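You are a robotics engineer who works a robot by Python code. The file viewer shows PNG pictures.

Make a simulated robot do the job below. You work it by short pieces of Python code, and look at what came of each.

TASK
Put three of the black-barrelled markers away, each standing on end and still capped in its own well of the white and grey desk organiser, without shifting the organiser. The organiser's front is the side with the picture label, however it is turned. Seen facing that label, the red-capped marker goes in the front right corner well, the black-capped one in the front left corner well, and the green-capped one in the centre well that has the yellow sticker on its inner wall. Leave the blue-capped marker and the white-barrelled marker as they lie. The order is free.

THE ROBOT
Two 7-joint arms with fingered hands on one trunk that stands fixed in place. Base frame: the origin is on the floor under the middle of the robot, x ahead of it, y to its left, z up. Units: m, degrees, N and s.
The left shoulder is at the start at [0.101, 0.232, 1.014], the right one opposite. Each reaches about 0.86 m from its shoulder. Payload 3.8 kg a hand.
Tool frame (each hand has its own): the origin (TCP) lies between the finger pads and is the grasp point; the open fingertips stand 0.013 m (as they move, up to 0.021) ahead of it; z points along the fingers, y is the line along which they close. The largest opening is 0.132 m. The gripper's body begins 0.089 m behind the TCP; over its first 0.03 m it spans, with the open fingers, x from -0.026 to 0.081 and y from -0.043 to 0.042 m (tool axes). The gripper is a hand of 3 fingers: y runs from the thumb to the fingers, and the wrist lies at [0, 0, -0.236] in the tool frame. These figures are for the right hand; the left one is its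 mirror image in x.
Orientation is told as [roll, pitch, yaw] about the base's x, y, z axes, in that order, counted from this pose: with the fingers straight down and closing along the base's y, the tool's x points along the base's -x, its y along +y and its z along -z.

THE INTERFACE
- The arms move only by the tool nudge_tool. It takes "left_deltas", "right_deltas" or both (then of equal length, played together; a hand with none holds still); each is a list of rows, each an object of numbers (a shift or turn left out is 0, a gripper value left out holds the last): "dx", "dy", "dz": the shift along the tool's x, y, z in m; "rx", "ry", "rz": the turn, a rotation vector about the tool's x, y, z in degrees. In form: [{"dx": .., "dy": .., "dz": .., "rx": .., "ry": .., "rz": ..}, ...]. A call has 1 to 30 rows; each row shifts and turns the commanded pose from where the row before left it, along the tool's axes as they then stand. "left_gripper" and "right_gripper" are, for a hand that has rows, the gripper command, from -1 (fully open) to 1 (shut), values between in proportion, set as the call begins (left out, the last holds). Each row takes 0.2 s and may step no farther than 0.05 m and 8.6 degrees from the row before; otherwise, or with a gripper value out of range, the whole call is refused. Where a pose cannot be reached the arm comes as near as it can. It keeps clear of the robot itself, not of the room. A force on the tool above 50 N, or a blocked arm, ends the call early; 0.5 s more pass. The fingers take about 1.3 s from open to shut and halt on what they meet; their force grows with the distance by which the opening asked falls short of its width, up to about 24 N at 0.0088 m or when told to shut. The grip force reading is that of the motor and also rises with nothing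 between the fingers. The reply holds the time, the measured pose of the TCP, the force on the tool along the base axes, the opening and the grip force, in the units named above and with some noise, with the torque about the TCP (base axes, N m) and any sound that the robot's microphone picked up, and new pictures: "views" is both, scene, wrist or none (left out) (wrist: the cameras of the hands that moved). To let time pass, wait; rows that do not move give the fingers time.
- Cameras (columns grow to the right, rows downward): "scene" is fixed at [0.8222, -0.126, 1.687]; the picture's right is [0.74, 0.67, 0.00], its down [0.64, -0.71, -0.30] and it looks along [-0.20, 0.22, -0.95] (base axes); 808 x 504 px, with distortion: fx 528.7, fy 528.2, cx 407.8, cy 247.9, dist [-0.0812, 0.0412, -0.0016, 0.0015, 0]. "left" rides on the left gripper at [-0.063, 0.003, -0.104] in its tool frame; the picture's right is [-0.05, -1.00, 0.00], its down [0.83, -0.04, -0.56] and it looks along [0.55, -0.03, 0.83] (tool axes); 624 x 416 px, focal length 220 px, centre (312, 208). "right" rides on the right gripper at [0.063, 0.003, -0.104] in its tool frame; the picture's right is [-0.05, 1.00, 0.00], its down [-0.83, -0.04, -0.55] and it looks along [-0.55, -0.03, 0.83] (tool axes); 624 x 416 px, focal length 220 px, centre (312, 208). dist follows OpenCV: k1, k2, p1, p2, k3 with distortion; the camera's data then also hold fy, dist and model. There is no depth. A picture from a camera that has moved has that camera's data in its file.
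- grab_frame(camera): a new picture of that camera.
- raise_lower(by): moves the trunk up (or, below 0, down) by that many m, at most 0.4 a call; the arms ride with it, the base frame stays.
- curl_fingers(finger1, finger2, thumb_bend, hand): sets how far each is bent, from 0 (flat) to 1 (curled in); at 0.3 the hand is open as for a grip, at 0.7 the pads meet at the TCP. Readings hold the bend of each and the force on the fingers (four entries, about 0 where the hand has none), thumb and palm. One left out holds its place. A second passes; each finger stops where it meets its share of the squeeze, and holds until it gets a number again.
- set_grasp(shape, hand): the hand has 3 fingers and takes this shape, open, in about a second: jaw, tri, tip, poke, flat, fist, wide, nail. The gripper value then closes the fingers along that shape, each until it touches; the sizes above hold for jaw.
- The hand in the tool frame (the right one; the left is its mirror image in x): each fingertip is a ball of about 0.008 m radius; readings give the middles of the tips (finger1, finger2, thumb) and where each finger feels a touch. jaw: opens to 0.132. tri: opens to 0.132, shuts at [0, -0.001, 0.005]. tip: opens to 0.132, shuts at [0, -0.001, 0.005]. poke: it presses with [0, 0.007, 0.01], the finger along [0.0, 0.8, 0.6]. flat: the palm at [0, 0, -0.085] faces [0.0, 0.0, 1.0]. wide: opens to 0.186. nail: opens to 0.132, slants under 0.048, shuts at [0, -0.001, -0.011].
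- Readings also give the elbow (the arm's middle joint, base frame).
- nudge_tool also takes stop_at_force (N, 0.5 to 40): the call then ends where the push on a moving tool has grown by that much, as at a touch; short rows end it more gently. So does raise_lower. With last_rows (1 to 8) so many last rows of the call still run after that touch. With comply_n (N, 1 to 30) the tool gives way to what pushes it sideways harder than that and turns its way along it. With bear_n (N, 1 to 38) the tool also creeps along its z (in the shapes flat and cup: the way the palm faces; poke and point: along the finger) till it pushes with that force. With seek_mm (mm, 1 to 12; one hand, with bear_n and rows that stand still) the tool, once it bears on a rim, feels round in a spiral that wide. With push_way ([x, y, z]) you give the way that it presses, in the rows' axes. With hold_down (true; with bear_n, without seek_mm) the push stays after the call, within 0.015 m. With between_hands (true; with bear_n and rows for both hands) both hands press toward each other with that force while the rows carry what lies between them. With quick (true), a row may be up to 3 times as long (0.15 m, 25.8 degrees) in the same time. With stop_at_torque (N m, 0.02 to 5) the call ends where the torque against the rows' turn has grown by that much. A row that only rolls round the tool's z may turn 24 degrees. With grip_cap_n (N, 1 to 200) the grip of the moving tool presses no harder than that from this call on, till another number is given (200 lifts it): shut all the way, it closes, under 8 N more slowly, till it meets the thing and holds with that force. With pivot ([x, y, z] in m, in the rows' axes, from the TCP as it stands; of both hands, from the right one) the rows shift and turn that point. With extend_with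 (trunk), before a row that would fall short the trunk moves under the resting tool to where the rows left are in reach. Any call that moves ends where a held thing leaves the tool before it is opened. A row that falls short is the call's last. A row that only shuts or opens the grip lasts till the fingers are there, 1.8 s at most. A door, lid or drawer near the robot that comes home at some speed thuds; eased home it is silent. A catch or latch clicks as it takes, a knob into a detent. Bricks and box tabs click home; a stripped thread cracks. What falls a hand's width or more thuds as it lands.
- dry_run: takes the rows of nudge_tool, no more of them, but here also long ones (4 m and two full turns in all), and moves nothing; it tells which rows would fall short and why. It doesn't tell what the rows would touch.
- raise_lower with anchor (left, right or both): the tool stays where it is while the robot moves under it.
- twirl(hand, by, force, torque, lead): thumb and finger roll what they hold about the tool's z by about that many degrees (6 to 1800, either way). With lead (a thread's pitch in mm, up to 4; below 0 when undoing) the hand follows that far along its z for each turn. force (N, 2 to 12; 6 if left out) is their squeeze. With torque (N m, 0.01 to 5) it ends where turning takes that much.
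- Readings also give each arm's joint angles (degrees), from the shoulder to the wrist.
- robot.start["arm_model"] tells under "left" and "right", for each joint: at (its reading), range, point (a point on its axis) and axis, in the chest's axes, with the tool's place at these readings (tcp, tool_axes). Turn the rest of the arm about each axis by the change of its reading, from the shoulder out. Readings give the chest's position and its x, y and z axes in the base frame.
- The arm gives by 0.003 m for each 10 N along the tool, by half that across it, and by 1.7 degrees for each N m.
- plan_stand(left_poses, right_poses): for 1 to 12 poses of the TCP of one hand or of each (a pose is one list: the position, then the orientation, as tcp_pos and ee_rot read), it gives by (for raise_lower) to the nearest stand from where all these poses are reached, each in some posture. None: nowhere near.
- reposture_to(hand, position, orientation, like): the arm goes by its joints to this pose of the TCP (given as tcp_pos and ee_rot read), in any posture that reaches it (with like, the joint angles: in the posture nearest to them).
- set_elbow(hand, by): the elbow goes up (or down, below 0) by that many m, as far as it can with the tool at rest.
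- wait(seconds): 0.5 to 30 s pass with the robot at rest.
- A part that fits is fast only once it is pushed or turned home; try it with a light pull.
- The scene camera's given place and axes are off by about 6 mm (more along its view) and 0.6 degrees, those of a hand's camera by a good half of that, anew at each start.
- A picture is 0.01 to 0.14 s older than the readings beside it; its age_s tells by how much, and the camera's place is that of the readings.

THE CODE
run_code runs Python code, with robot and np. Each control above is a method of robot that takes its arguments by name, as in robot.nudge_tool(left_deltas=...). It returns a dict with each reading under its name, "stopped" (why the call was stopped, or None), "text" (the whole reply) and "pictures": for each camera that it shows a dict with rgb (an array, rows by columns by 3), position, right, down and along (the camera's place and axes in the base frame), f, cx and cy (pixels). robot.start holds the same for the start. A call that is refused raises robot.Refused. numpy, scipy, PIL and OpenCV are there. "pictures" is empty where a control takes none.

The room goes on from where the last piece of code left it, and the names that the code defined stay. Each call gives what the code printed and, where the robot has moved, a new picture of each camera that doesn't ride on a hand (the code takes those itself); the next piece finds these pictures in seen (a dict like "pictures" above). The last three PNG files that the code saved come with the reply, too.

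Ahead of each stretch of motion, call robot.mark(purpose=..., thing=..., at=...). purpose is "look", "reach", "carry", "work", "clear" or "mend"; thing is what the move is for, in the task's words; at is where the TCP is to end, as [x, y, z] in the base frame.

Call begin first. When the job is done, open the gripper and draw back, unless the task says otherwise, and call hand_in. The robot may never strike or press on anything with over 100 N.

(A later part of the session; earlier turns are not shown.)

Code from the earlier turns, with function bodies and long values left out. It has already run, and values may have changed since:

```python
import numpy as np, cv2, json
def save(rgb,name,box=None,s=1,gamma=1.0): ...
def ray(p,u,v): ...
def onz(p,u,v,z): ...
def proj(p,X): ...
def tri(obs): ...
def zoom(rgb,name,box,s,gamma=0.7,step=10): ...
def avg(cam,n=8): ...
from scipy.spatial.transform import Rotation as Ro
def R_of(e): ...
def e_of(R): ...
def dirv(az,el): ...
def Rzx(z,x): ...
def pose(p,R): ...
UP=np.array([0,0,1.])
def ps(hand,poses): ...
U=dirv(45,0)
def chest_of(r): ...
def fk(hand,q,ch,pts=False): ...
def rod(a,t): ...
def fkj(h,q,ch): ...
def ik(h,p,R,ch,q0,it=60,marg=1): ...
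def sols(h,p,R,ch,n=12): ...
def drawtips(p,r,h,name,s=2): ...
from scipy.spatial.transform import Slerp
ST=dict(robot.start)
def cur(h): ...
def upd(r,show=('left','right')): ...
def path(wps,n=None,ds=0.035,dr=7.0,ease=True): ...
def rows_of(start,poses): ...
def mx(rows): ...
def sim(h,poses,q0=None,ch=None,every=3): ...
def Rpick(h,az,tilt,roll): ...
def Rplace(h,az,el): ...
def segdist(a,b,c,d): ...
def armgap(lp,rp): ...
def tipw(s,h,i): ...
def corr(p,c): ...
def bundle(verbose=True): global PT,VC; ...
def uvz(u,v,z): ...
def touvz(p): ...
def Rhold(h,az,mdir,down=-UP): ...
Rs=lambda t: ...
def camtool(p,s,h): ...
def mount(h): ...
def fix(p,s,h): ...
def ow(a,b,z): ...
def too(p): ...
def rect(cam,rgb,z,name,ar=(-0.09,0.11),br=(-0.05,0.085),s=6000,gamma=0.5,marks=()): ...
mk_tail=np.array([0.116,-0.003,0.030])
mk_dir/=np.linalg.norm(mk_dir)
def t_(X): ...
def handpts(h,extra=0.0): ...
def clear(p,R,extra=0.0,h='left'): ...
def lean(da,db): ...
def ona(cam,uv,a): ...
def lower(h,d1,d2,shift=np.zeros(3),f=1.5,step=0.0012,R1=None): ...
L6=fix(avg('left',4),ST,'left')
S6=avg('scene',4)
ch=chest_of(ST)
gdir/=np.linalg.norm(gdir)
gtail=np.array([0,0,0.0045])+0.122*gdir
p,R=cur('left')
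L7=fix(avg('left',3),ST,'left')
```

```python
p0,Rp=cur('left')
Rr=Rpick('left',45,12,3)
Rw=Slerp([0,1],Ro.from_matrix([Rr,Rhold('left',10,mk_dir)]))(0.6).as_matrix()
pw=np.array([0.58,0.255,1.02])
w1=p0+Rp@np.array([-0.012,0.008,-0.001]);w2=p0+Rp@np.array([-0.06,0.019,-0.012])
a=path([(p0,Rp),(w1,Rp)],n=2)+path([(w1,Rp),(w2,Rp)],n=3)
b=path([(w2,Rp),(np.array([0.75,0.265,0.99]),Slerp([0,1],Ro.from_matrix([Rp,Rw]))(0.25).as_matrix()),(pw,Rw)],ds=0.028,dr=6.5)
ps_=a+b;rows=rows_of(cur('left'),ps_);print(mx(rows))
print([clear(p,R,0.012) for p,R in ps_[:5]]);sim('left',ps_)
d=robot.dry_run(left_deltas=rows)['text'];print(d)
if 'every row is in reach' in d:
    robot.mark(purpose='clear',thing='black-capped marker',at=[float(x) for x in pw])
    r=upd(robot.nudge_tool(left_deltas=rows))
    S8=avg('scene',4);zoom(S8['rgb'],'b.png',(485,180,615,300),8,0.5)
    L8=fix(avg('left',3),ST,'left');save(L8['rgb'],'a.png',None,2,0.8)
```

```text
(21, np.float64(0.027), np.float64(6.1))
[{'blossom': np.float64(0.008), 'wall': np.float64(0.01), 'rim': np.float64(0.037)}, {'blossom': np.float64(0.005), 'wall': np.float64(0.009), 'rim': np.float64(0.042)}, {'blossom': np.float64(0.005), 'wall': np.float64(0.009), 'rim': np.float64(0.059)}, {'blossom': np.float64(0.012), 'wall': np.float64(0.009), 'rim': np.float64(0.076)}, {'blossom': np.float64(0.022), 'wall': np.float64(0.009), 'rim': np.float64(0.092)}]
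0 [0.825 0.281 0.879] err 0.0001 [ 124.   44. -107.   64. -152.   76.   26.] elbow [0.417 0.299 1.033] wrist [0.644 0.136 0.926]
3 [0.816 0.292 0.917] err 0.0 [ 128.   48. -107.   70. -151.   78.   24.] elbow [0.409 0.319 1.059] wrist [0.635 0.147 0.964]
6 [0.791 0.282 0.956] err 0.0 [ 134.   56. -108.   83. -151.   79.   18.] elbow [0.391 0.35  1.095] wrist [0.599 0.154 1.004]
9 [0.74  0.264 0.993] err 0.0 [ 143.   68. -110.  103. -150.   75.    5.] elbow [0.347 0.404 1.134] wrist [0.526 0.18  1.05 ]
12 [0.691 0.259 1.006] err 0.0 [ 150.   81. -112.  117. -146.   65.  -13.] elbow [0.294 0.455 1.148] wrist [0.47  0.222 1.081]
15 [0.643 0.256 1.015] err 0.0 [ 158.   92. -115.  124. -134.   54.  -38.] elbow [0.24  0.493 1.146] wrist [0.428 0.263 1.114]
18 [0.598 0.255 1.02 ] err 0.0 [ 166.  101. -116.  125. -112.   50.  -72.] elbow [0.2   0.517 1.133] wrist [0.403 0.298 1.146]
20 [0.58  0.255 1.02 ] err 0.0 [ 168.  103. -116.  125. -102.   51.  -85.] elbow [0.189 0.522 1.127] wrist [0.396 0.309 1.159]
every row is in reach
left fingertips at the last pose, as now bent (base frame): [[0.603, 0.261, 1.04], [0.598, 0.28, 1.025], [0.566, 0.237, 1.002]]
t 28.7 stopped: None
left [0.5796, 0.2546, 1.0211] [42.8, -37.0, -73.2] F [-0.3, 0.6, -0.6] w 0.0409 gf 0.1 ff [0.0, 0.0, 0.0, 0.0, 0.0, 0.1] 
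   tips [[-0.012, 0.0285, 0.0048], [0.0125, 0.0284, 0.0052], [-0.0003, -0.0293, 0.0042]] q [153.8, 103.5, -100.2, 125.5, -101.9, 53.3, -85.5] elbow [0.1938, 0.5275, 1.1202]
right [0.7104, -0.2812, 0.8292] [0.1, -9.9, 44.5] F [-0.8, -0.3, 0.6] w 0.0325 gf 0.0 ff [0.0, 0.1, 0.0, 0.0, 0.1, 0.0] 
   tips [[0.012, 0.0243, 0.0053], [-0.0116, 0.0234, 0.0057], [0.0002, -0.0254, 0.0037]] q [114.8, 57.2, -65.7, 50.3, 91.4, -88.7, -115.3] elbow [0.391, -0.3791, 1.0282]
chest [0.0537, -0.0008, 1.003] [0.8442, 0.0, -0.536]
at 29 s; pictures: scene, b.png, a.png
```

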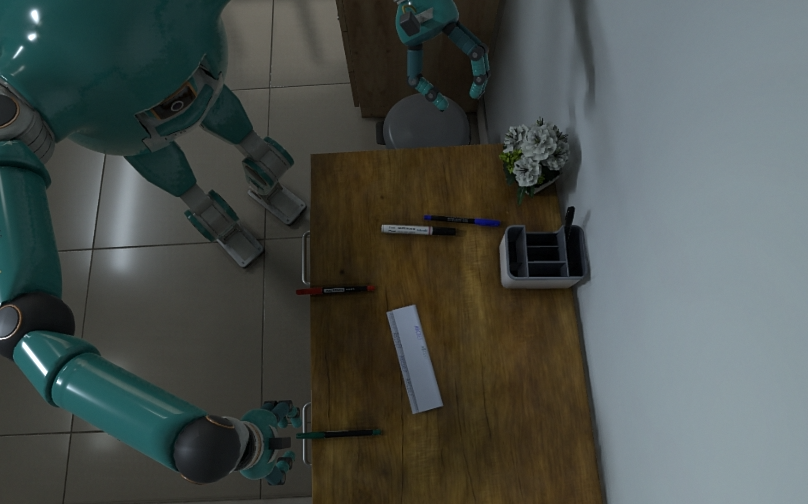

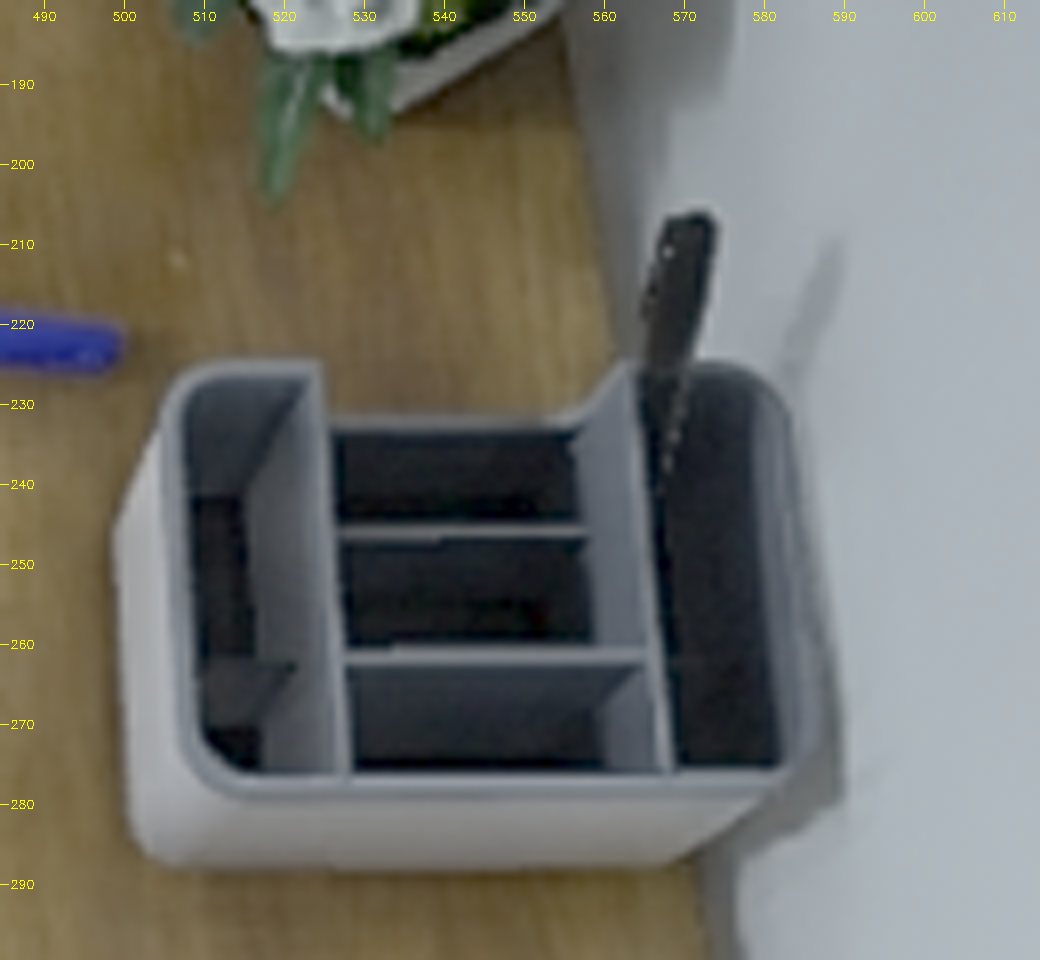

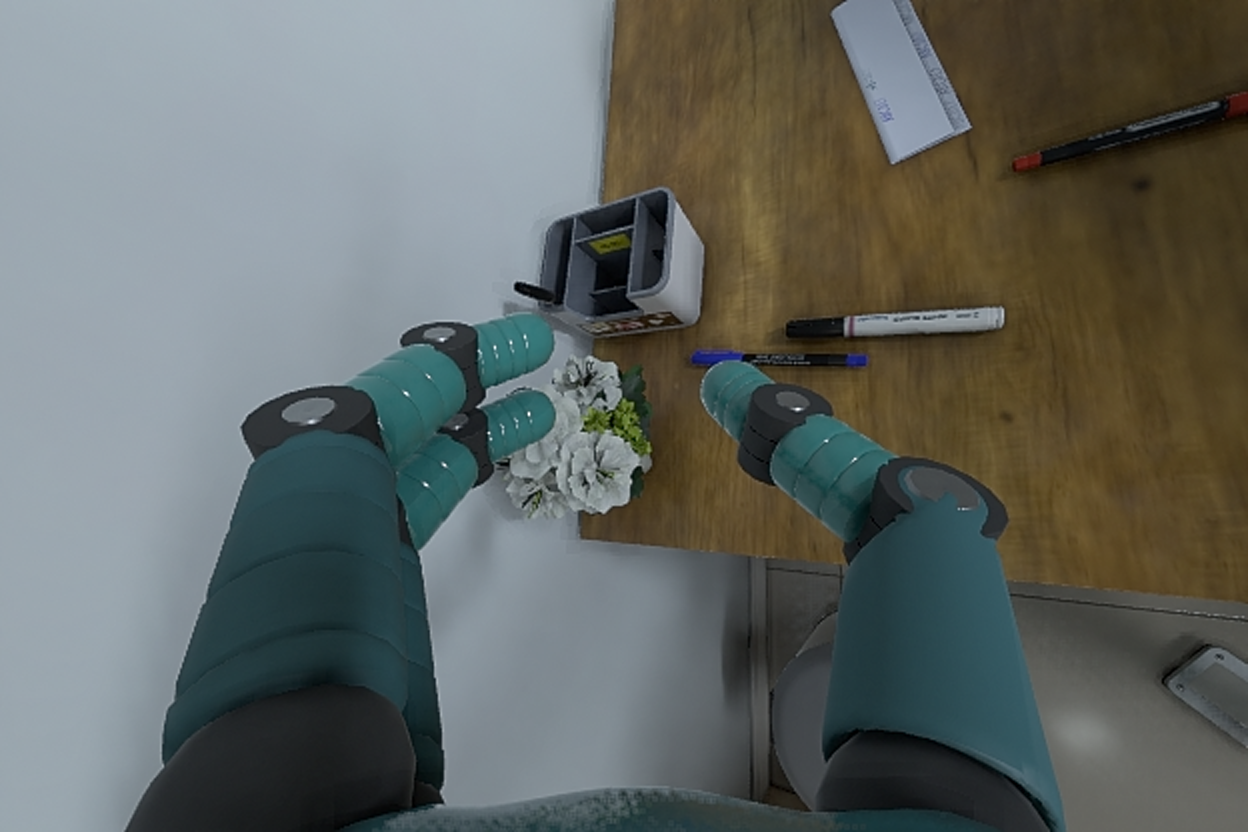

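```python
Rg=Rpick('right',45,11,-3)
gg=uvz(0.3181,-0.698,0.756)-0.0055*Rg[:,2]
gdir=Rg.T@U;gtail=Rg.T@(uvz(0.4413,-0.698,0.756)-gg);print(gdir,gtail)
def carry(h,p0,Rp,pe,Re,mids,sign,**k):
    rv=Ro.from_matrix(Re@Rp.T).as_rotvec();ang=np.linalg.norm(rv)
    if np.sign(rv[2])!=sign: rv=rv/ang*(ang-2*np.pi)
    f=lambda t:Ro.from_rotvec(rv*t).as_matrix()@Rp
    print('turn',np.degrees(np.linalg.norm(rv)))
    return path([(p0,Rp),(p0+0.035*UP,Rp)]+[(np.array(m),f(t)) for m,t in mids]+[(pe,Re)],**k)
for az in (26,32):
  for sign in (-1,1):
    Re=Rhold('right',az,gdir,lean(-4,-4));pe=ow(-0.015,0.019,0.855)-Re@gtail
    ps_=carry('right',gg,Rg,pe,Re,[([0.715,-0.2,0.88],0.2),([0.72,-0.05,0.96],0.55),([0.75,0.11,0.985],0.88)],sign,n=24)
    full=[(gg,Rg)]+ps_+path([(pe,Re),(pe-0.1*UP,Re)],n=3)
    rows=rows_of(cur('right'),full);print(az,sign,mx(rows[1:-3]))
    sim('right',full,every=4)
    print(robot.dry_run(right_deltas=rows)['text'])
```

```text
24. -72. -31.] elbow [ 0.423 -0.208  1.036] wrist [ 0.721 -0.215  1.036]
17 [0.729 0.023 0.977] err 0.0894 [123.  23. -32.   3. 121. -65. -24.] elbow [ 0.421 -0.195  1.035] wrist [ 0.72  -0.188  1.031]
18 [0.733 0.044 0.981] err 0.0995 [123.  20. -29.   3. 118. -58. -17.] elbow [ 0.419 -0.179  1.034] wrist [ 0.717 -0.155  1.027]
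19 [0.739 0.068 0.983] err 0.1068 [124.  17. -26.   3. 115. -49.  -9.] elbow [ 0.415 -0.159  1.034] wrist [ 0.711 -0.115  1.025]
20 [0.746 0.093 0.985] err 0.1094 [125.  12. -24.   3. 110. -38.   2.] elbow [ 0.408 -0.134  1.034] wrist [ 0.699 -0.066  1.024]
21 [0.754 0.122 0.985] err 0.1035 [127.   6. -26.   3. 102. -24.  19.] elbow [ 0.396 -0.102  1.034] wrist [ 0.678 -0.004  1.024]
22 [0.773 0.156 0.983] err 0.0778 [128.   0. -41.   3.  79. -12.  64.] elbow [ 0.377 -0.065  1.028] wrist [0.648 0.061 1.021]
23 [0.793 0.186 0.98 ] err 0.0457 [130.  -4. -62.   3.  48. -11. 123.] elbow [ 0.362 -0.043  1.018] wrist [0.625 0.099 1.017]
24 [0.803 0.201 0.978] err 0.0279 [130.  -5. -67.   3.  38. -13. 140.] elbow [ 0.357 -0.035  1.016] wrist [0.616 0.114 1.015]
25 [0.803 0.201 0.945] err 0.0272 [127.  -6. -72.   3.  29. -11. 153.] elbow [ 0.356 -0.036  0.995] wrist [0.615 0.113 0.979]
26 [0.803 0.201 0.912] err 0.0246 [123.  -7. -77.   3.  15. -10. 171.] elbow [ 0.355 -0.037  0.975] wrist [0.613 0.112 0.944]
27 [0.803 0.201 0.878] err 0.0207 [119.  -9.  23.   3. -87.  -7. 171.] elbow [ 0.371 -0.058  0.979] wrist [0.611 0.108 0.913]
right hand would fall short: row 6, 7, 8, 9, 10 (row 6: the arm is stretched; short by 0.02 m and 6.0 degrees; another posture of the arm reaches the last pose; with extend_with the robot looks for a place from which the rows are in reach)
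right fingertips at the last pose, as now bent (base frame): [[0.82, 0.182, 0.887], [0.816, 0.182, 0.863], [0.795, 0.227, 0.88]]
turn 165.53809845960046
26 1 (24, np.float64(0.038), np.float64(7.8))
0 [ 0.718 -0.27   0.761] err 0.0 [ 110.   52.  -65.   43.   93.  -83. -120.] elbow [ 0.4   -0.359  0.99 ] wrist [ 0.695 -0.31   0.993]
4 [ 0.716 -0.241  0.849] err 0.0 [ 118.   56.  -68.   59.   86.  -86. -118.] elbow [ 0.394 -0.369  1.036] wrist [ 0.665 -0.248  1.079]
8 [ 0.715 -0.162  0.908] err 0.0 [ 126.   54.  -74.   77.   72.  -86. -121.] elbow [ 0.399 -0.346  1.069] wrist [ 0.603 -0.132  1.114]
12 [ 0.718 -0.081  0.95 ] err 0.0 [ 132.   48.  -80.   86.   57.  -83. -129.] elbow [ 0.406 -0.309  1.09 ] wrist [ 0.547 -0.047  1.11 ]
16 [0.726 0.004 0.973] err 0.0 [ 135.   42.  -87.   90.   42.  -75. -140.] elbow [ 0.41  -0.273  1.098] wrist [0.514 0.006 1.078]
20 [0.746 0.097 0.985] err 0.0 [ 136.   34.  -94.   82.   27.  -58. -153.] elbow [ 0.414 -0.231  1.093] wrist [0.524 0.043 1.042]
24 [0.803 0.201 0.978] err 0.0001 [ 134.   16. -100.   47.   22.  -29. -168.] elbow [ 0.405 -0.132  1.055] wrist [0.594 0.096 1.012]
27 [0.803 0.201 0.878] err 0.0001 [ 123.   11.  -98.   41.    3.  -29. -157.] elbow [ 0.404 -0.123  0.986] wrist [0.594 0.096 0.912]
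every row is in reach
right fingertips at the last pose, as now bent (base frame): [[0.82, 0.182, 0.886], [0.816, 0.183, 0.863], [0.795, 0.227, 0.879]]
turn 190.0996940909412
32 -1 (24, np.float64(0.039), np.float64(8.8))
0 [ 0.718 -0.27   0.761] err 0.0 [ 110.   52.  -65.   43.   93.  -83. -120.] elbow [ 0.4   -0.359  0.99 ] wrist [ 0.695 -0.31   0.993]
4 [ 0.716 -0.239  0.851] err 0.0033 [ 123.   40.  -64.   11.  100.  -98. -119.] elbow [ 0.42  -0.28   1.041] wrist [ 0.714 -0.322  1.072]
5 [ 0.715 -0.218  0.867] err 0.0099 [ 122.   43.  -63.   18.  105.  -99. -106.] elbow [ 0.421 -0.258  1.051] wrist [ 0.713 -0.319  1.08 ]
6 [ 0.715 -0.199  0.881] err 0.0132 [122.  43. -61.  18. 108. -99. -98.] elbow [ 0.421 -0.258  1.053] wrist [ 0.712 -0.318  1.085]
7 [ 0.715 -0.18   0.895] err 0.0145 [122.  43. -60.  18. 112. -99. -90.] elbow [ 0.421 -0.258  1.055] wrist [ 0.712 -0.317  1.087]
8 [ 0.715 -0.162  0.908] err 0.0133 [122.  43. -59.  18. 117. -99. -81.] elbow [ 0.421 -0.257  1.055] wrist [ 0.712 -0.315  1.086]
9 [ 0.716 -0.142  0.92 ] err 0.0092 [122.  42. -58.  18. 121. -97. -74.] elbow [ 0.421 -0.256  1.054] wrist [ 0.713 -0.312  1.084]
11 [ 0.717 -0.102  0.942] err 0.0049 [125.  35. -56.   3. 126. -96. -65.] elbow [ 0.422 -0.247  1.051] wrist [ 0.716 -0.298  1.075]
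12 [ 0.718 -0.081  0.95 ] err 0.0146 [125.  34. -53.   3. 127. -93. -57.] elbow [ 0.422 -0.242  1.048] wrist [ 0.717 -0.287  1.069]
13 [ 0.719 -0.06   0.957] err 0.0258 [124.  32. -50.   3. 128. -89. -50.] elbow [ 0.423 -0.235  1.046] wrist [ 0.719 -0.273  1.062]
14 [ 0.721 -0.039  0.963] err 0.038 [124.  30. -47.   3. 129. -85. -43.] elbow [ 0.423 -0.227  1.043] wrist [ 0.72  -0.257  1.054]
15 [ 0.723 -0.019  0.968] err 0.0505 [124.  29. -44.   3. 128. -81. -37.] elbow [ 0.423 -0.218  1.04 ] wrist [ 0.721 -0.239  1.047]
16 [0.725 0.002 0.973] err 0.0627 [123.  26. -40.   3. 127. -75. -30.] elbow [ 0.423 -0.208  1.038] wrist [ 0.721 -0.218  1.04 ]
17 [0.729 0.023 0.977] err 0.0741 [123.  24. -36.   3. 125. -69. -24.] elbow [ 0.421 -0.196  1.036] wrist [ 0.72  -0.193  1.035]
18 [0.733 0.044 0.981] err 0.0842 [124.  21. -33.   3. 123. -62. -17.] elbow [ 0.42  -0.182  1.034] wrist [ 0.718 -0.163  1.03 ]
19 [0.739 0.068 0.983] err 0.092 [124.  18. -30.   3. 120. -54. -10.] elbow [ 0.416 -0.164  1.034] wrist [ 0.713 -0.128  1.027]
20 [0.745 0.093 0.985] err 0.0961 [125.  14. -27.   3. 116. -45.  -1.] elbow [ 0.411 -0.143  1.033] wrist [ 0.704 -0.085  1.025]
21 [0.754 0.122 0.985] err 0.0935 [126.   9. -26.   3. 111. -33.  10.] elbow [ 0.401 -0.116  1.033] wrist [ 0.688 -0.032  1.023]
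22 [0.773 0.156 0.983] err 0.0732 [127.   3. -30.   3. 101. -19.  30.] elbow [ 0.387 -0.083  1.03 ] wrist [0.664 0.029 1.019]
23 [0.793 0.186 0.98 ] err 0.0456 [128.  -1. -44.   3.  84. -11.  67.] elbow [ 0.373 -0.059  1.024] wrist [0.641 0.072 1.015]
24 [0.803 0.201 0.978] err 0.0296 [129.  -3. -54.   3.  69.  -9.  95.] elbow [ 0.366 -0.048  1.019] wrist [0.631 0.09  1.013]
25 [0.803 0.201 0.945] err 0.0288 [125.  -4. -54.   3.  66.  -6.  96.] elbow [ 0.366 -0.049  1.001] wrist [0.631 0.089 0.977]
26 [0.803 0.201 0.912] err 0.0261 [122.  -5. -53.   3.  62.  -2.  99.] elbow [ 0.366 -0.05   0.982] wrist [0.628 0.088 0.941]
27 [0.803 0.201 0.878] err 0.0216 [118.  -5. -43.   3.  60.   1.  89.] elbow [ 0.365 -0.052  0.967] wrist [0.624 0.085 0.906]
right hand would fall short: row 6, 7, 8, 9, 10, 11, 12, 13 (row 6: the arm is stretched; short by 0.026 m and 8.0 degrees; another posture of the arm reaches the last pose; with extend_with the robot looks for a place from which the rows are in reach)
right fingertips at the last pose, as now bent (base frame): [[0.822, 0.184, 0.887], [0.818, 0.184, 0.863], [0.793, 0.225, 0.879]]
turn 169.9003059090588
32 1 (24, np.float64(0.038), np.float64(7.9))
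0 [ 0.718 -0.27   0.761] err 0.0 [ 110.   52.  -65.   43.   93.  -83. -120.] elbow [ 0.4   -0.359  0.99 ] wrist [ 0.695 -0.31   0.993]
4 [ 0.716 -0.241  0.849] err 0.0 [ 117.   57.  -68.   60.   86.  -86. -118.] elbow [ 0.393 -0.372  1.036] wrist [ 0.662 -0.249  1.079]
8 [ 0.715 -0.162  0.908] err 0.0 [ 125.   55.  -73.   79.   71.  -84. -121.] elbow [ 0.396 -0.354  1.067] wrist [ 0.598 -0.138  1.111]
12 [ 0.718 -0.081  0.95 ] err 0.0 [ 130.   50.  -79.   89.   56.  -80. -129.] elbow [ 0.403 -0.323  1.086] wrist [ 0.541 -0.058  1.105]
16 [0.725 0.003 0.973] err 0.0 [ 133.   45.  -86.   93.   39.  -71. -140.] elbow [ 0.409 -0.292  1.092] wrist [ 0.511 -0.011  1.072]
20 [0.746 0.095 0.985] err 0.0 [ 134.   38.  -93.   85.   24.  -53. -154.] elbow [ 0.415 -0.252  1.087] wrist [0.528 0.021 1.037]
24 [0.803 0.201 0.978] err 0.0001 [ 133.   18.  -99.   47.   18.  -21. -167.] elbow [ 0.41  -0.148  1.052] wrist [0.606 0.075 1.01 ]
27 [0.803 0.201 0.878] err 0.0001 [ 120.   14.  -91.   42.   -5.  -21. -158.] elbow [ 0.41  -0.142  0.975] wrist [0.606 0.075 0.91 ]
every row is in reach
right fingertips at the last pose, as now bent (base frame): [[0.822, 0.184, 0.888], [0.818, 0.184, 0.864], [0.793, 0.226, 0.88]]
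at 29 s; pictures: scene
```

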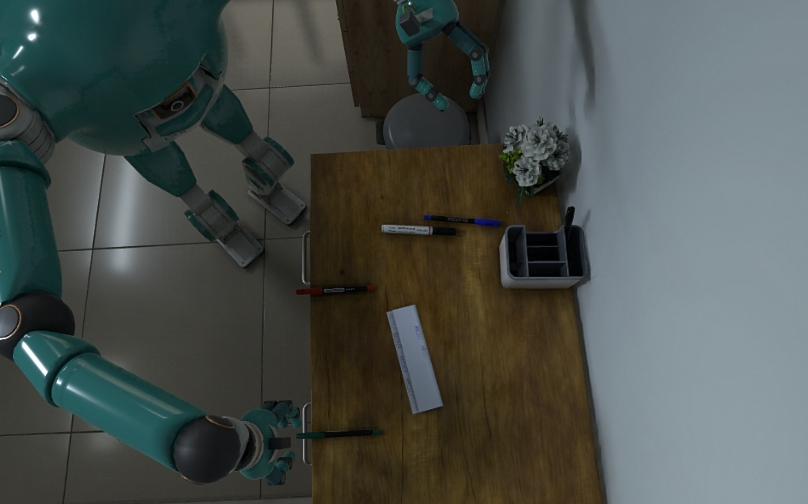

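```python
ps_=path([cur('right'),(gg-0.03*Rg[:,2],Rg),(gg-0.004*Rg[:,2],Rg)],n=6)+path([(gg-0.004*Rg[:,2],Rg),(gg,Rg)],n=3)
rows=rows_of(cur('right'),ps_)
robot.mark(purpose='reach',thing='green-capped marker',at=[float(x) for x in gg])
r=upd(robot.nudge_tool(right_deltas=rows,stop_at_force=2.5),('right',))
R2=fix(avg('right',3),ST,'right');ST9=dict(ST)
print(touvz(gg),touvz(cur('right')[0]),[touvz(tipw(ST,'right',i)) for i in range(3)])
zoom(R2['rgb'],'b.png',(230,100,400,310),6,0.7)
print(proj(corr(R2,'right'),np.array([PT['gcap'],PT['gtail']])))
```

```text
t 32.2 stopped: None
right [0.7168, -0.2715, 0.7628] [3.0, -10.4, 44.2] F [-0.8, -1.3, 0.4] w 0.0323 gf 0.1 ff [0.1, 0.0, 0.0, 0.0, 1.3, 0.1] 
   tips [[0.012, 0.0243, 0.0053], [-0.0116, 0.0234, 0.0057], [0.0002, -0.0254, 0.0037]] q [109.1, 52.2, -64.2, 43.8, 91.4, -83.9, -119.3] elbow [0.3977, -0.3571, 0.9904]
chest [0.0536, -0.0008, 1.003] [0.8443, 0.0, -0.5359]
[ 0.317 -0.698  0.761] [ 0.315 -0.699  0.763] [array([ 0.304, -0.674,  0.757]), array([ 0.327, -0.675,  0.76 ]), array([ 0.315, -0.724,  0.758])]
[[307.236 172.764]
 [315.933 289.384]]
at 32 s; pictures: scene, b.png
```

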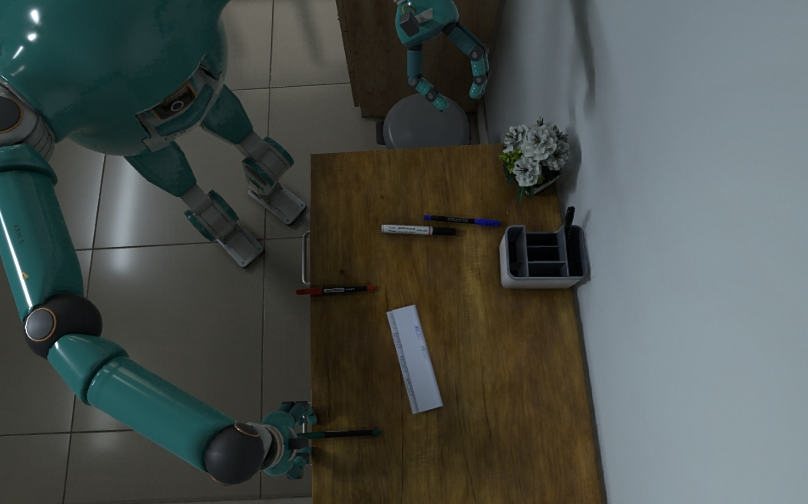

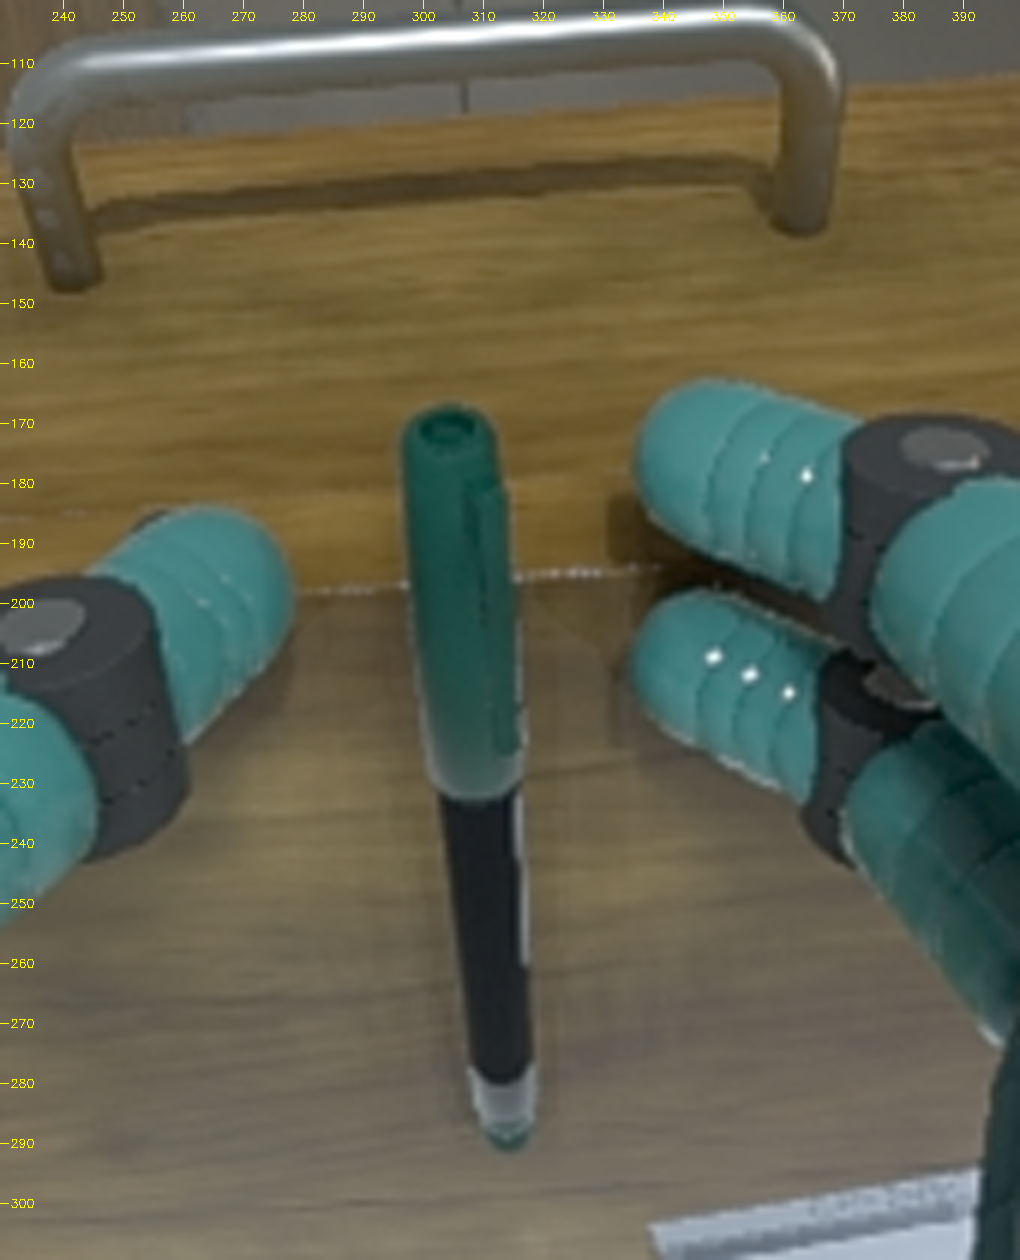

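```python
r=upd(robot.nudge_tool(right_deltas=[dict()],right_gripper=1,grip_cap_n=10),('right',))
print(r.get('right_touch'),r.get('right_mean force'))
R3=fix(avg('right',3),ST,'right');ST10=dict(ST)
zoom(R3['rgb'],'b.png',(230,100,400,310),6,0.7)
```

```text
t 33.5 stopped: None
right [0.7165, -0.2717, 0.7632] [3.0, -10.4, 44.2] F [-1.1, -1.8, 0.9] w 0.0011 gf 6.5 ff [1.5, 2.1, 0.0, 0.1, 4.8, 0.0] 
   tips [[0.0114, 0.0112, 0.0064], [-0.0117, 0.0122, 0.0063], [0.0004, -0.0134, 0.0061]] q [109.2, 52.2, -64.2, 43.9, 91.4, -83.9, -119.2] elbow [0.4007, -0.3572, 0.9882]
chest [0.0535, -0.0009, 1.003] [0.8444, 0.0001, -0.5358]
[[0.0105, 0.0042, 0.0076], [-0.0104, 0.0071, 0.0097], [-0.0018, -0.0104, 0.0114]] [-0.73, -1.65, 0.35]
at 34 s; pictures: scene, b.png
```

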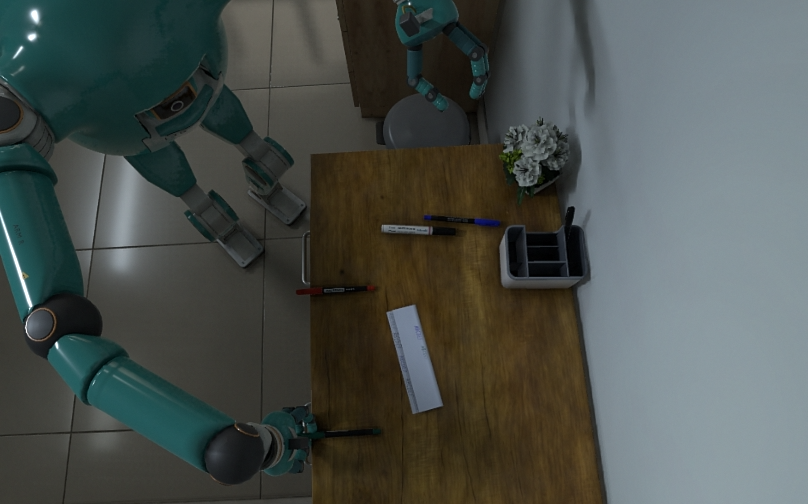

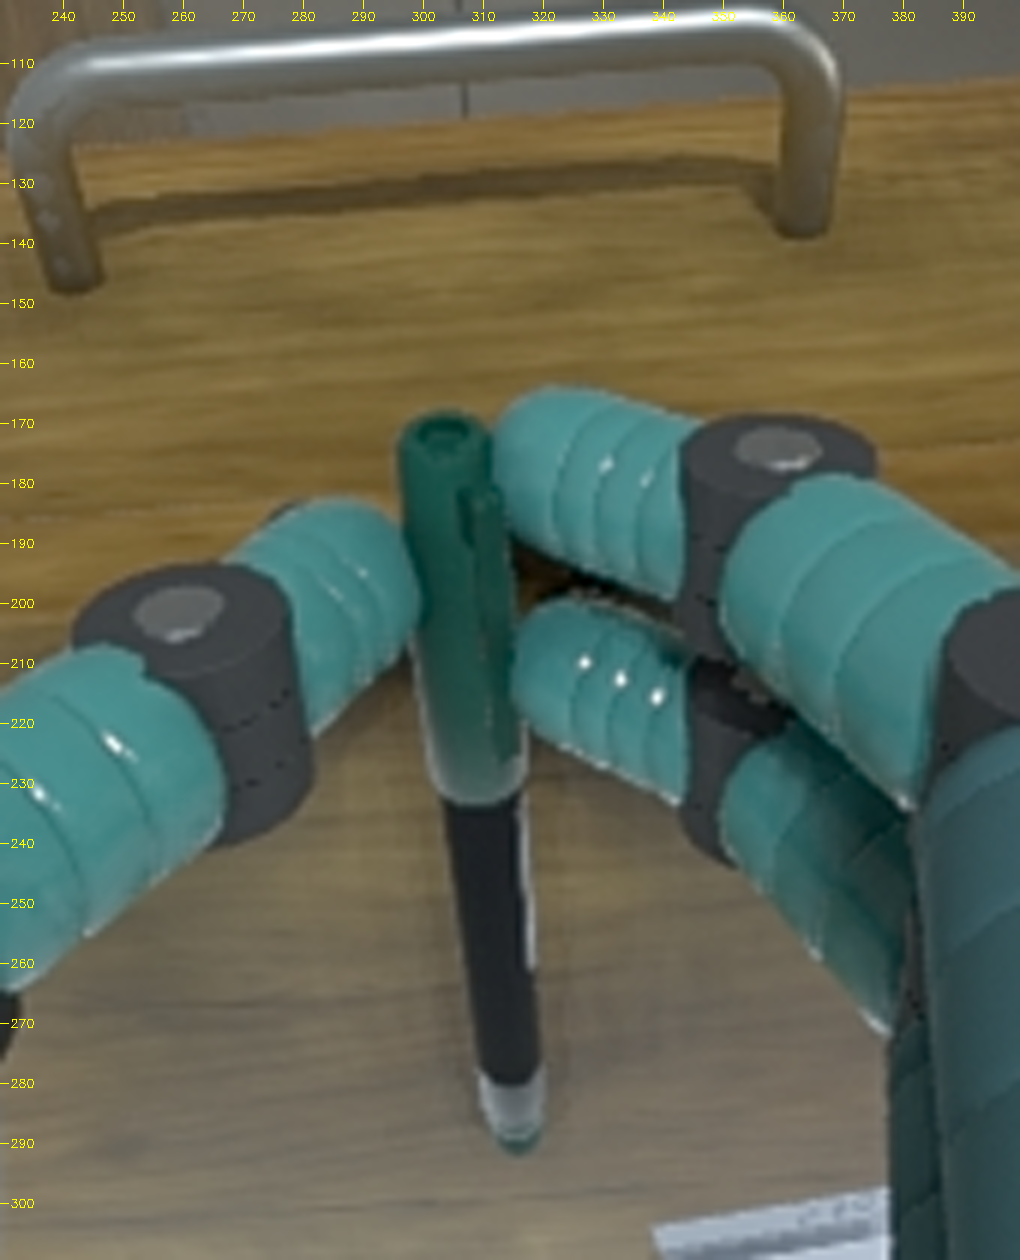

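```python
print(r['text'][r['text'].find('right_tcp'):])
p0,Rp=cur('right')
ps_=[(p0+UP*z,Rp) for z in (0.003,0.009,0.018,0.03)]
robot.mark(purpose='carry',thing='green-capped marker',at=[float(x) for x in p0+0.03*UP])
r=upd(robot.nudge_tool(right_deltas=rows_of(cur('right'),ps_)),('right',))
print(r.get('right_touch'))
R4=fix(avg('right',3),ST,'right');ST11=dict(ST);S11=avg('scene',4)
zoom(R4['rgb'],'b.png',(230,100,400,310),6,0.7);zoom(S11['rgb'],'a.png',(270,400,400,490),9,0.6)
```

```text
right_tcp_pos: [0.7165, -0.2717, 0.7632]
right_ee_rot: [3.0, -10.4, 44.2]
right_force: [-1.1, -1.8, 0.9]
right_mean force: [-0.73, -1.65, 0.35]
right_wrist_torque: [0.01, 0.04, -0.04]
right_gripper_width: 0.0011
right_gripper_force: 6.5
right_shape: jaw
right_bend: [0.68, 0.67, 0.69]
right_finger forces: [1.5, 2.1, 0.0, 0.1, 4.8, 0.0]
right_fingertips: [[0.0114, 0.0112, 0.0064], [-0.0117, 0.0122, 0.0063], [0.0004, -0.0134, 0.0061]]
right_touch: [[0.0105, 0.0042, 0.0076], [-0.0104, 0.0071, 0.0097], [-0.0018, -0.0104, 0.0114]]
right_joint angles: [109.2, 52.2, -64.2, 43.9, 91.4, -83.9, -119.2]
right_elbow: [0.4007, -0.3572, 0.9882]
right joints allow a turn about the tool's z of: [290.0, -50.0]
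trunk travel left (down, up): [-0.301, 0.181]
chest position: [0.0535, -0.0009, 1.003]
chest axes: [[0.8444, 0.0001, -0.5358], [0.0, 1.0, 0.0001], [0.5358, -0.0001, 0.8444]]
t 35.0 stopped: None
right [0.7167, -0.269, 0.7926] [2.9, -11.0, 44.2] F [-0.4, -1.0, 0.3] w 0.005 gf 7.4 ff [3.5, 3.4, 0.0, 0.1, 6.8, 0.1] 
   tips [[0.012, 0.011, 0.0053], [-0.0123, 0.01, 0.0045], [-0.0002, -0.0122, 0.0041]] q [111.2, 53.5, -63.2, 45.0, 91.4, -86.4, -118.4] elbow [0.4002, -0.3647, 1.0038]
chest [0.0536, -0.0008, 1.003] [0.8443, 0.0, -0.5359]
[[0.0108, 0.0059, 0.0046], [-0.0121, 0.0067, 0.0049], [0.0002, -0.0049, 0.0053]]
at 35 s; pictures: scene, b.png, a.png
```

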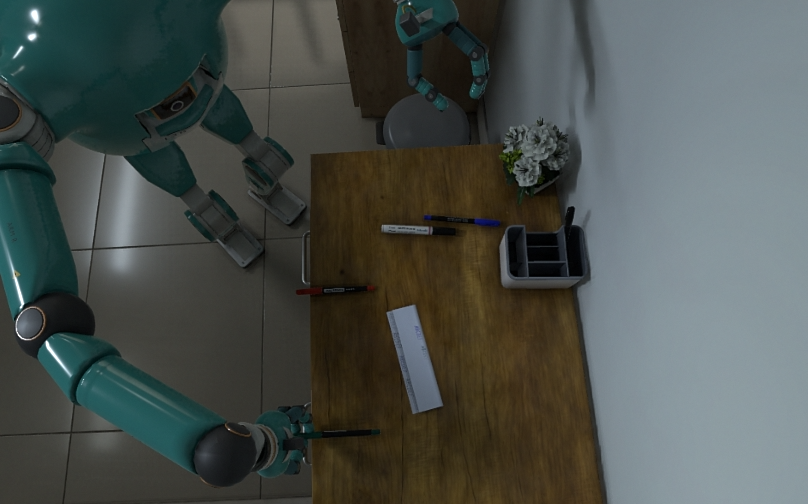

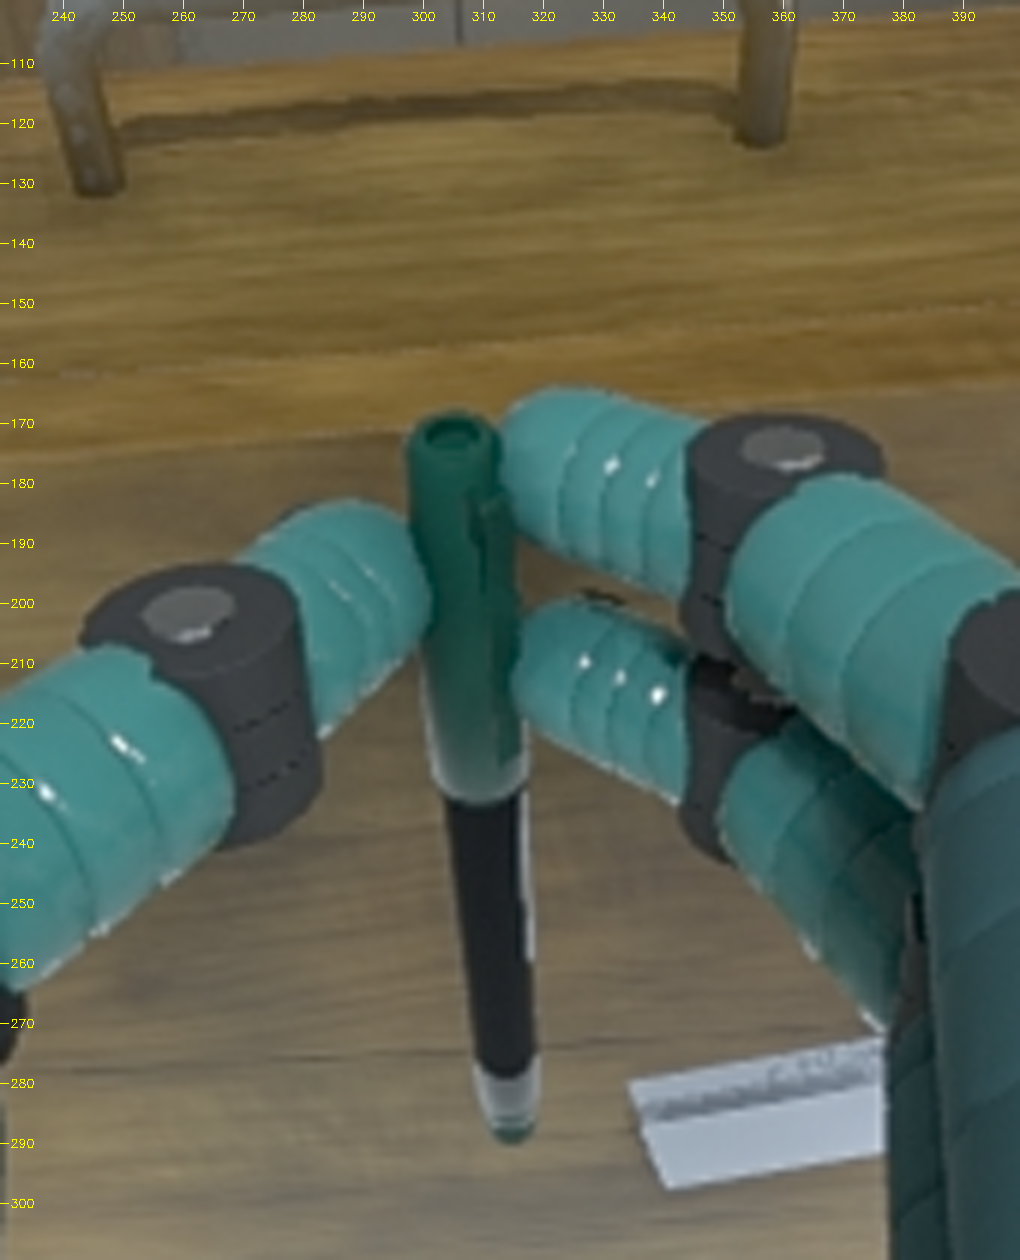

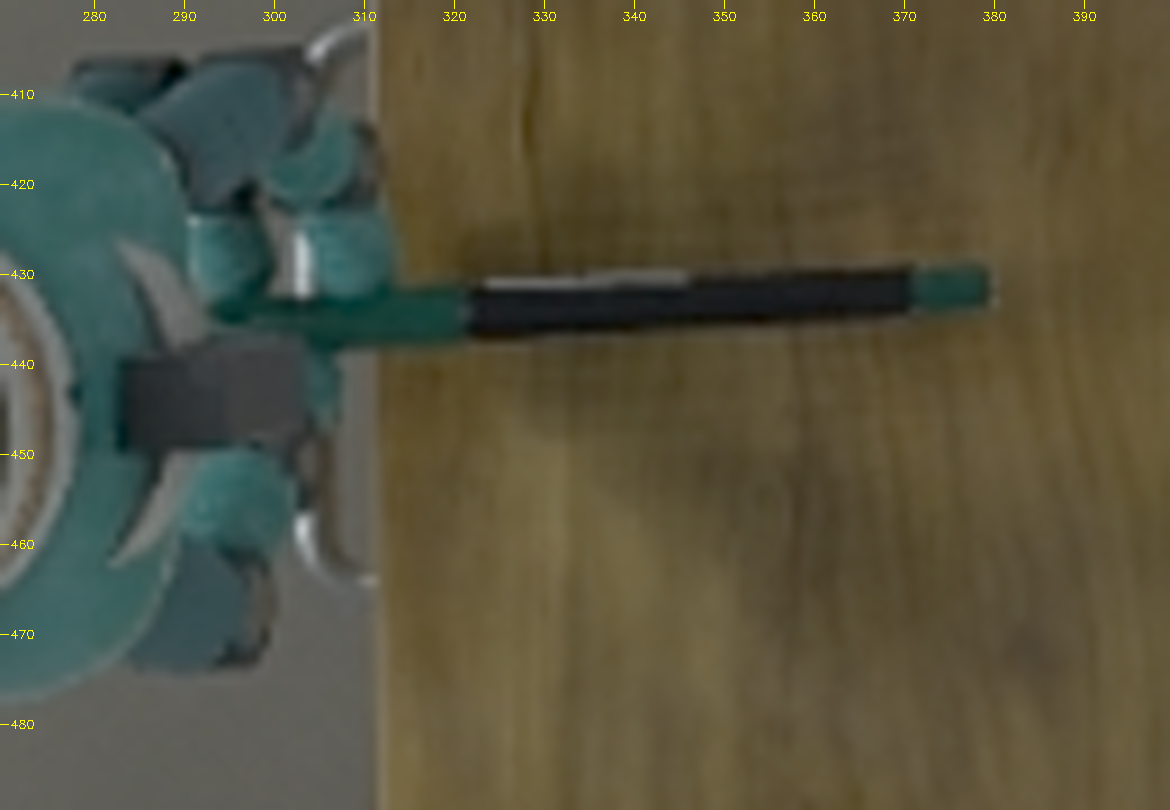

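```python
def tt(h,X): p,R=cur(h);return R.T@(X-p)
cR=corr(R4,'right')
Xt,e=tri([(VC['S0'],379.3,431.3),(cR,314.7,287.7)]);Xc,e2=tri([(VC['S0'],293,435.3),(cR,305,172)])
print(tt('right',Xt),e,tt('right',Xc),e2,np.linalg.norm(Xt-Xc))
p9=np.array(ST9['right_tcp_pos']);R9=R_of(ST9['right_ee_rot']);print('as it lay',R9.T@(PT['gtail']-p9),R9.T@(PT['gcap']-p9))
gtail=np.array([-0.1215,0.0005,0.033]);gdir=gtail-np.array([0.016,0,0.002]);gdir/=np.linalg.norm(gdir);print(gdir)
def carry2(p0,Rp,pe,Re,mids,sign,**k):
    rv=Ro.from_matrix(Re@Rp.T).as_rotvec();ang=np.linalg.norm(rv)
    if np.sign(rv[2])!=sign: rv=rv/ang*(ang-2*np.pi)
    f=lambda t:Ro.from_rotvec(rv*t).as_matrix()@Rp
    return path([(p0,Rp)]+[(np.array(m),f(t)) for m,t in mids]+[(pe,Re)],**k)
Re=Rhold('right',31,gdir,lean(-3,-4));pe=ow(-0.016,0.019,0.852)-Re@gtail
ps_=carry2(*cur('right'),pe,Re,[([0.715,-0.21,0.875],0.17),([0.715,-0.05,0.96],0.55),([0.745,0.11,0.99],0.88)],1,n=26)
full=ps_+path([(pe,Re),(pe-0.1*UP,Re)],n=3)
rows=rows_of(cur('right'),full);print(mx(rows[:-3]),pe,e_of(Re));sim('right',full,every=5)
print([ (p+R@gtail) for p,R in ps_[::3]])
print(armgap([cur('left')]*len(full),full))
print(robot.dry_run(right_deltas=rows)['text'])
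```

```text
[-0.121 -0.     0.031] [0.0003792852521561255, 0.0003792852521563062] [ 0.017 -0.     0.004] [0.0005360844734755909, 0.0005360844734757826] 0.1411204824440726
as it lay [-0.123  0.001  0.03 ] [0.016 0.    0.004]
[-0.976  0.004  0.22 ]
(26, np.float64(0.036), np.float64(7.0)) [0.804 0.202 0.977] [ -24.228   78.442 -172.83 ]
0 [ 0.716 -0.264  0.802] err 0.0001 [ 112.   54.  -64.   47.   90.  -86. -118.] elbow [ 0.398 -0.364  1.007] wrist [ 0.688 -0.298  1.034]
5 [ 0.715 -0.193  0.889] err 0.0 [ 121.   56.  -69.   71.   77.  -87. -120.] elbow [ 0.396 -0.361  1.053] wrist [ 0.627 -0.179  1.108]
10 [ 0.715 -0.107  0.94 ] err 0.0 [ 128.   52.  -75.   86.   61.  -83. -128.] elbow [ 0.402 -0.332  1.078] wrist [ 0.559 -0.081  1.115]
15 [ 0.717 -0.015  0.97 ] err 0.0 [ 132.   46.  -82.   93.   45.  -75. -140.] elbow [ 0.408 -0.299  1.089] wrist [ 0.512 -0.019  1.088]
20 [0.738 0.085 0.989] err 0.0 [ 134.   39.  -89.   86.   30.  -57. -157.] elbow [ 0.414 -0.258  1.089] wrist [0.521 0.019 1.056]
25 [0.804 0.202 0.977] err 0.0 [ 136.   17. -104.   46.   29.  -20. -171.] elbow [ 0.406 -0.138  1.064] wrist [0.606 0.079 1.02 ]
28 [0.804 0.202 0.877] err 0.0001 [ 123.   13.  -96.   41.    6.  -21. -162.] elbow [ 0.408 -0.135  0.989] wrist [0.606 0.079 0.92 ]
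[array([ 0.802, -0.172,  0.792]), array([ 0.779, -0.116,  0.845]), array([ 0.754, -0.06 ,  0.872]), array([ 0.73 , -0.009,  0.884]), array([0.712, 0.036, 0.886]), array([0.702, 0.073, 0.881]), array([0.71 , 0.107, 0.877]), array([0.734, 0.147, 0.871]), array([0.796, 0.205, 0.855])]
[np.float64(0.466), np.float64(0.466), np.float64(0.466), np.float64(0.466), np.float64(0.465), np.float64(0.443), np.float64(0.422), np.float64(0.401), np.float64(0.381), np.float64(0.363), np.float64(0.346), np.float64(0.33), np.float64(0.314), np.float64(0.3), np.float64(0.286), np.float64(0.273), np.float64(0.26), np.float64(0.247), np.float64(0.235), np.float64(0.222), np.float64(0.208), np.float64(0.195), np.float64(0.181), np.float64(0.171), np.float64(0.166), np.float64(0.164), np.float64(0.17), np.float64(0.181), np.float64(0.198)]
every row is in reach
right fingertips at the last pose, as now bent (base frame): [[0.815, 0.195, 0.885], [0.81, 0.194, 0.862], [0.8, 0.214, 0.876]]
at 35 s; pictures: scene
```

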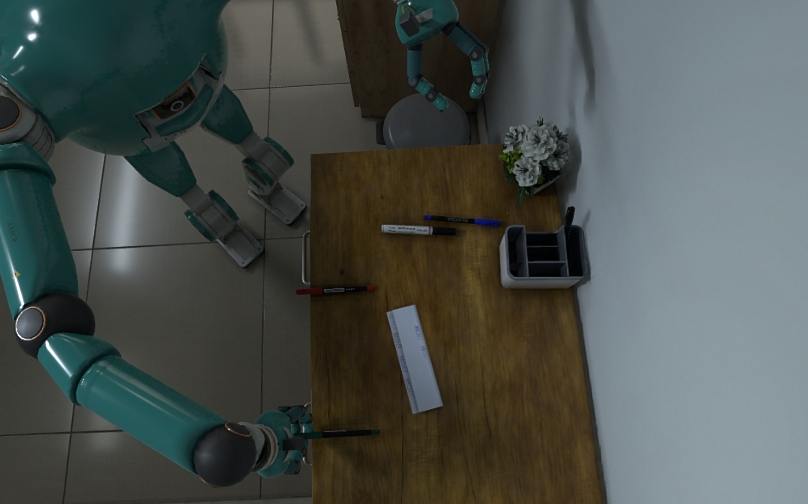

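```python
gtail=np.array([-0.1215,0.0,0.0325]);gdir=gtail-np.array([0.0165,0,0.003]);gdir/=np.linalg.norm(gdir)
Re=Rhold('right',31,gdir,lean(-3.5,-4.5));pe=ow(-0.017,0.017,0.852)-Re@gtail
ps_=carry2(*cur('right'),pe,Re,[([0.715,-0.21,0.875],0.17),([0.715,-0.05,0.96],0.55),([0.745,0.11,0.99],0.88)],1,n=26)
full=ps_+path([(pe,Re),(pe-0.1*UP,Re)],n=3);rows=rows_of(cur('right'),full)
d=robot.dry_run(right_deltas=rows)['text'];print(d)
if 'every row is in reach' in d:
    robot.mark(purpose='carry',thing='green-capped marker',at=[float(x) for x in pe])
    r=upd(robot.nudge_tool(right_deltas=rows[:-3]),('right',));print(pe,e_of(Re),r.get('right_touch'))
    R5=fix(avg('right',4),ST,'right');ST12=dict(ST);S12=avg('scene',4);L12=fix(avg('left',4),ST,'left')
    zoom(R5['rgb'],'a.png',(220,140,400,380),5,0.55);zoom(S12['rgb'],'b.png',(480,170,620,300),7,0.5);zoom(L12['rgb'],'c.png',(220,50,370,180),7,0.6)
    p,R=cur('right');X=p+R@gtail;print(too(X),proj(corr(R5,'right'),X),proj(VC['S0'],X),proj(corr(L12,'left'),X))
```

```text
every row is in reach
right fingertips at the last pose, as now bent (base frame): [[0.815, 0.191, 0.886], [0.81, 0.19, 0.862], [0.8, 0.21, 0.876]]
t 40.6 stopped: None
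right [0.8036, 0.1976, 0.9761] [-26.5, 79.1, -174.8] F [0.6, 0.5, 0.3] w 0.0046 gf 7.0 ff [3.6, 3.6, 0.1, 0.1, 6.8, 0.1] 
   tips [[0.0114, 0.0105, 0.0048], [-0.0123, 0.01, 0.0045], [-0.0004, -0.0115, 0.0052]] q [140.0, 17.2, -114.4, 48.1, 21.8, -18.7, -153.6] elbow [0.4048, -0.1369, 1.08]
chest [0.0556, 0.0006, 0.9993] [0.8422, 0.0, -0.5391]
[0.803 0.197 0.977] [ -28.314   79.199 -176.889] [[0.011, 0.0043, 0.0046], [-0.0103, 0.0051, 0.0065], [-0.0001, -0.0053, 0.0061]]
[-0.017  0.017  0.851] [[315.111 286.555]] [[538.353 248.458]] [[302.051 117.077]]
at 41 s; pictures: scene, a.png, b.png, c.png
```

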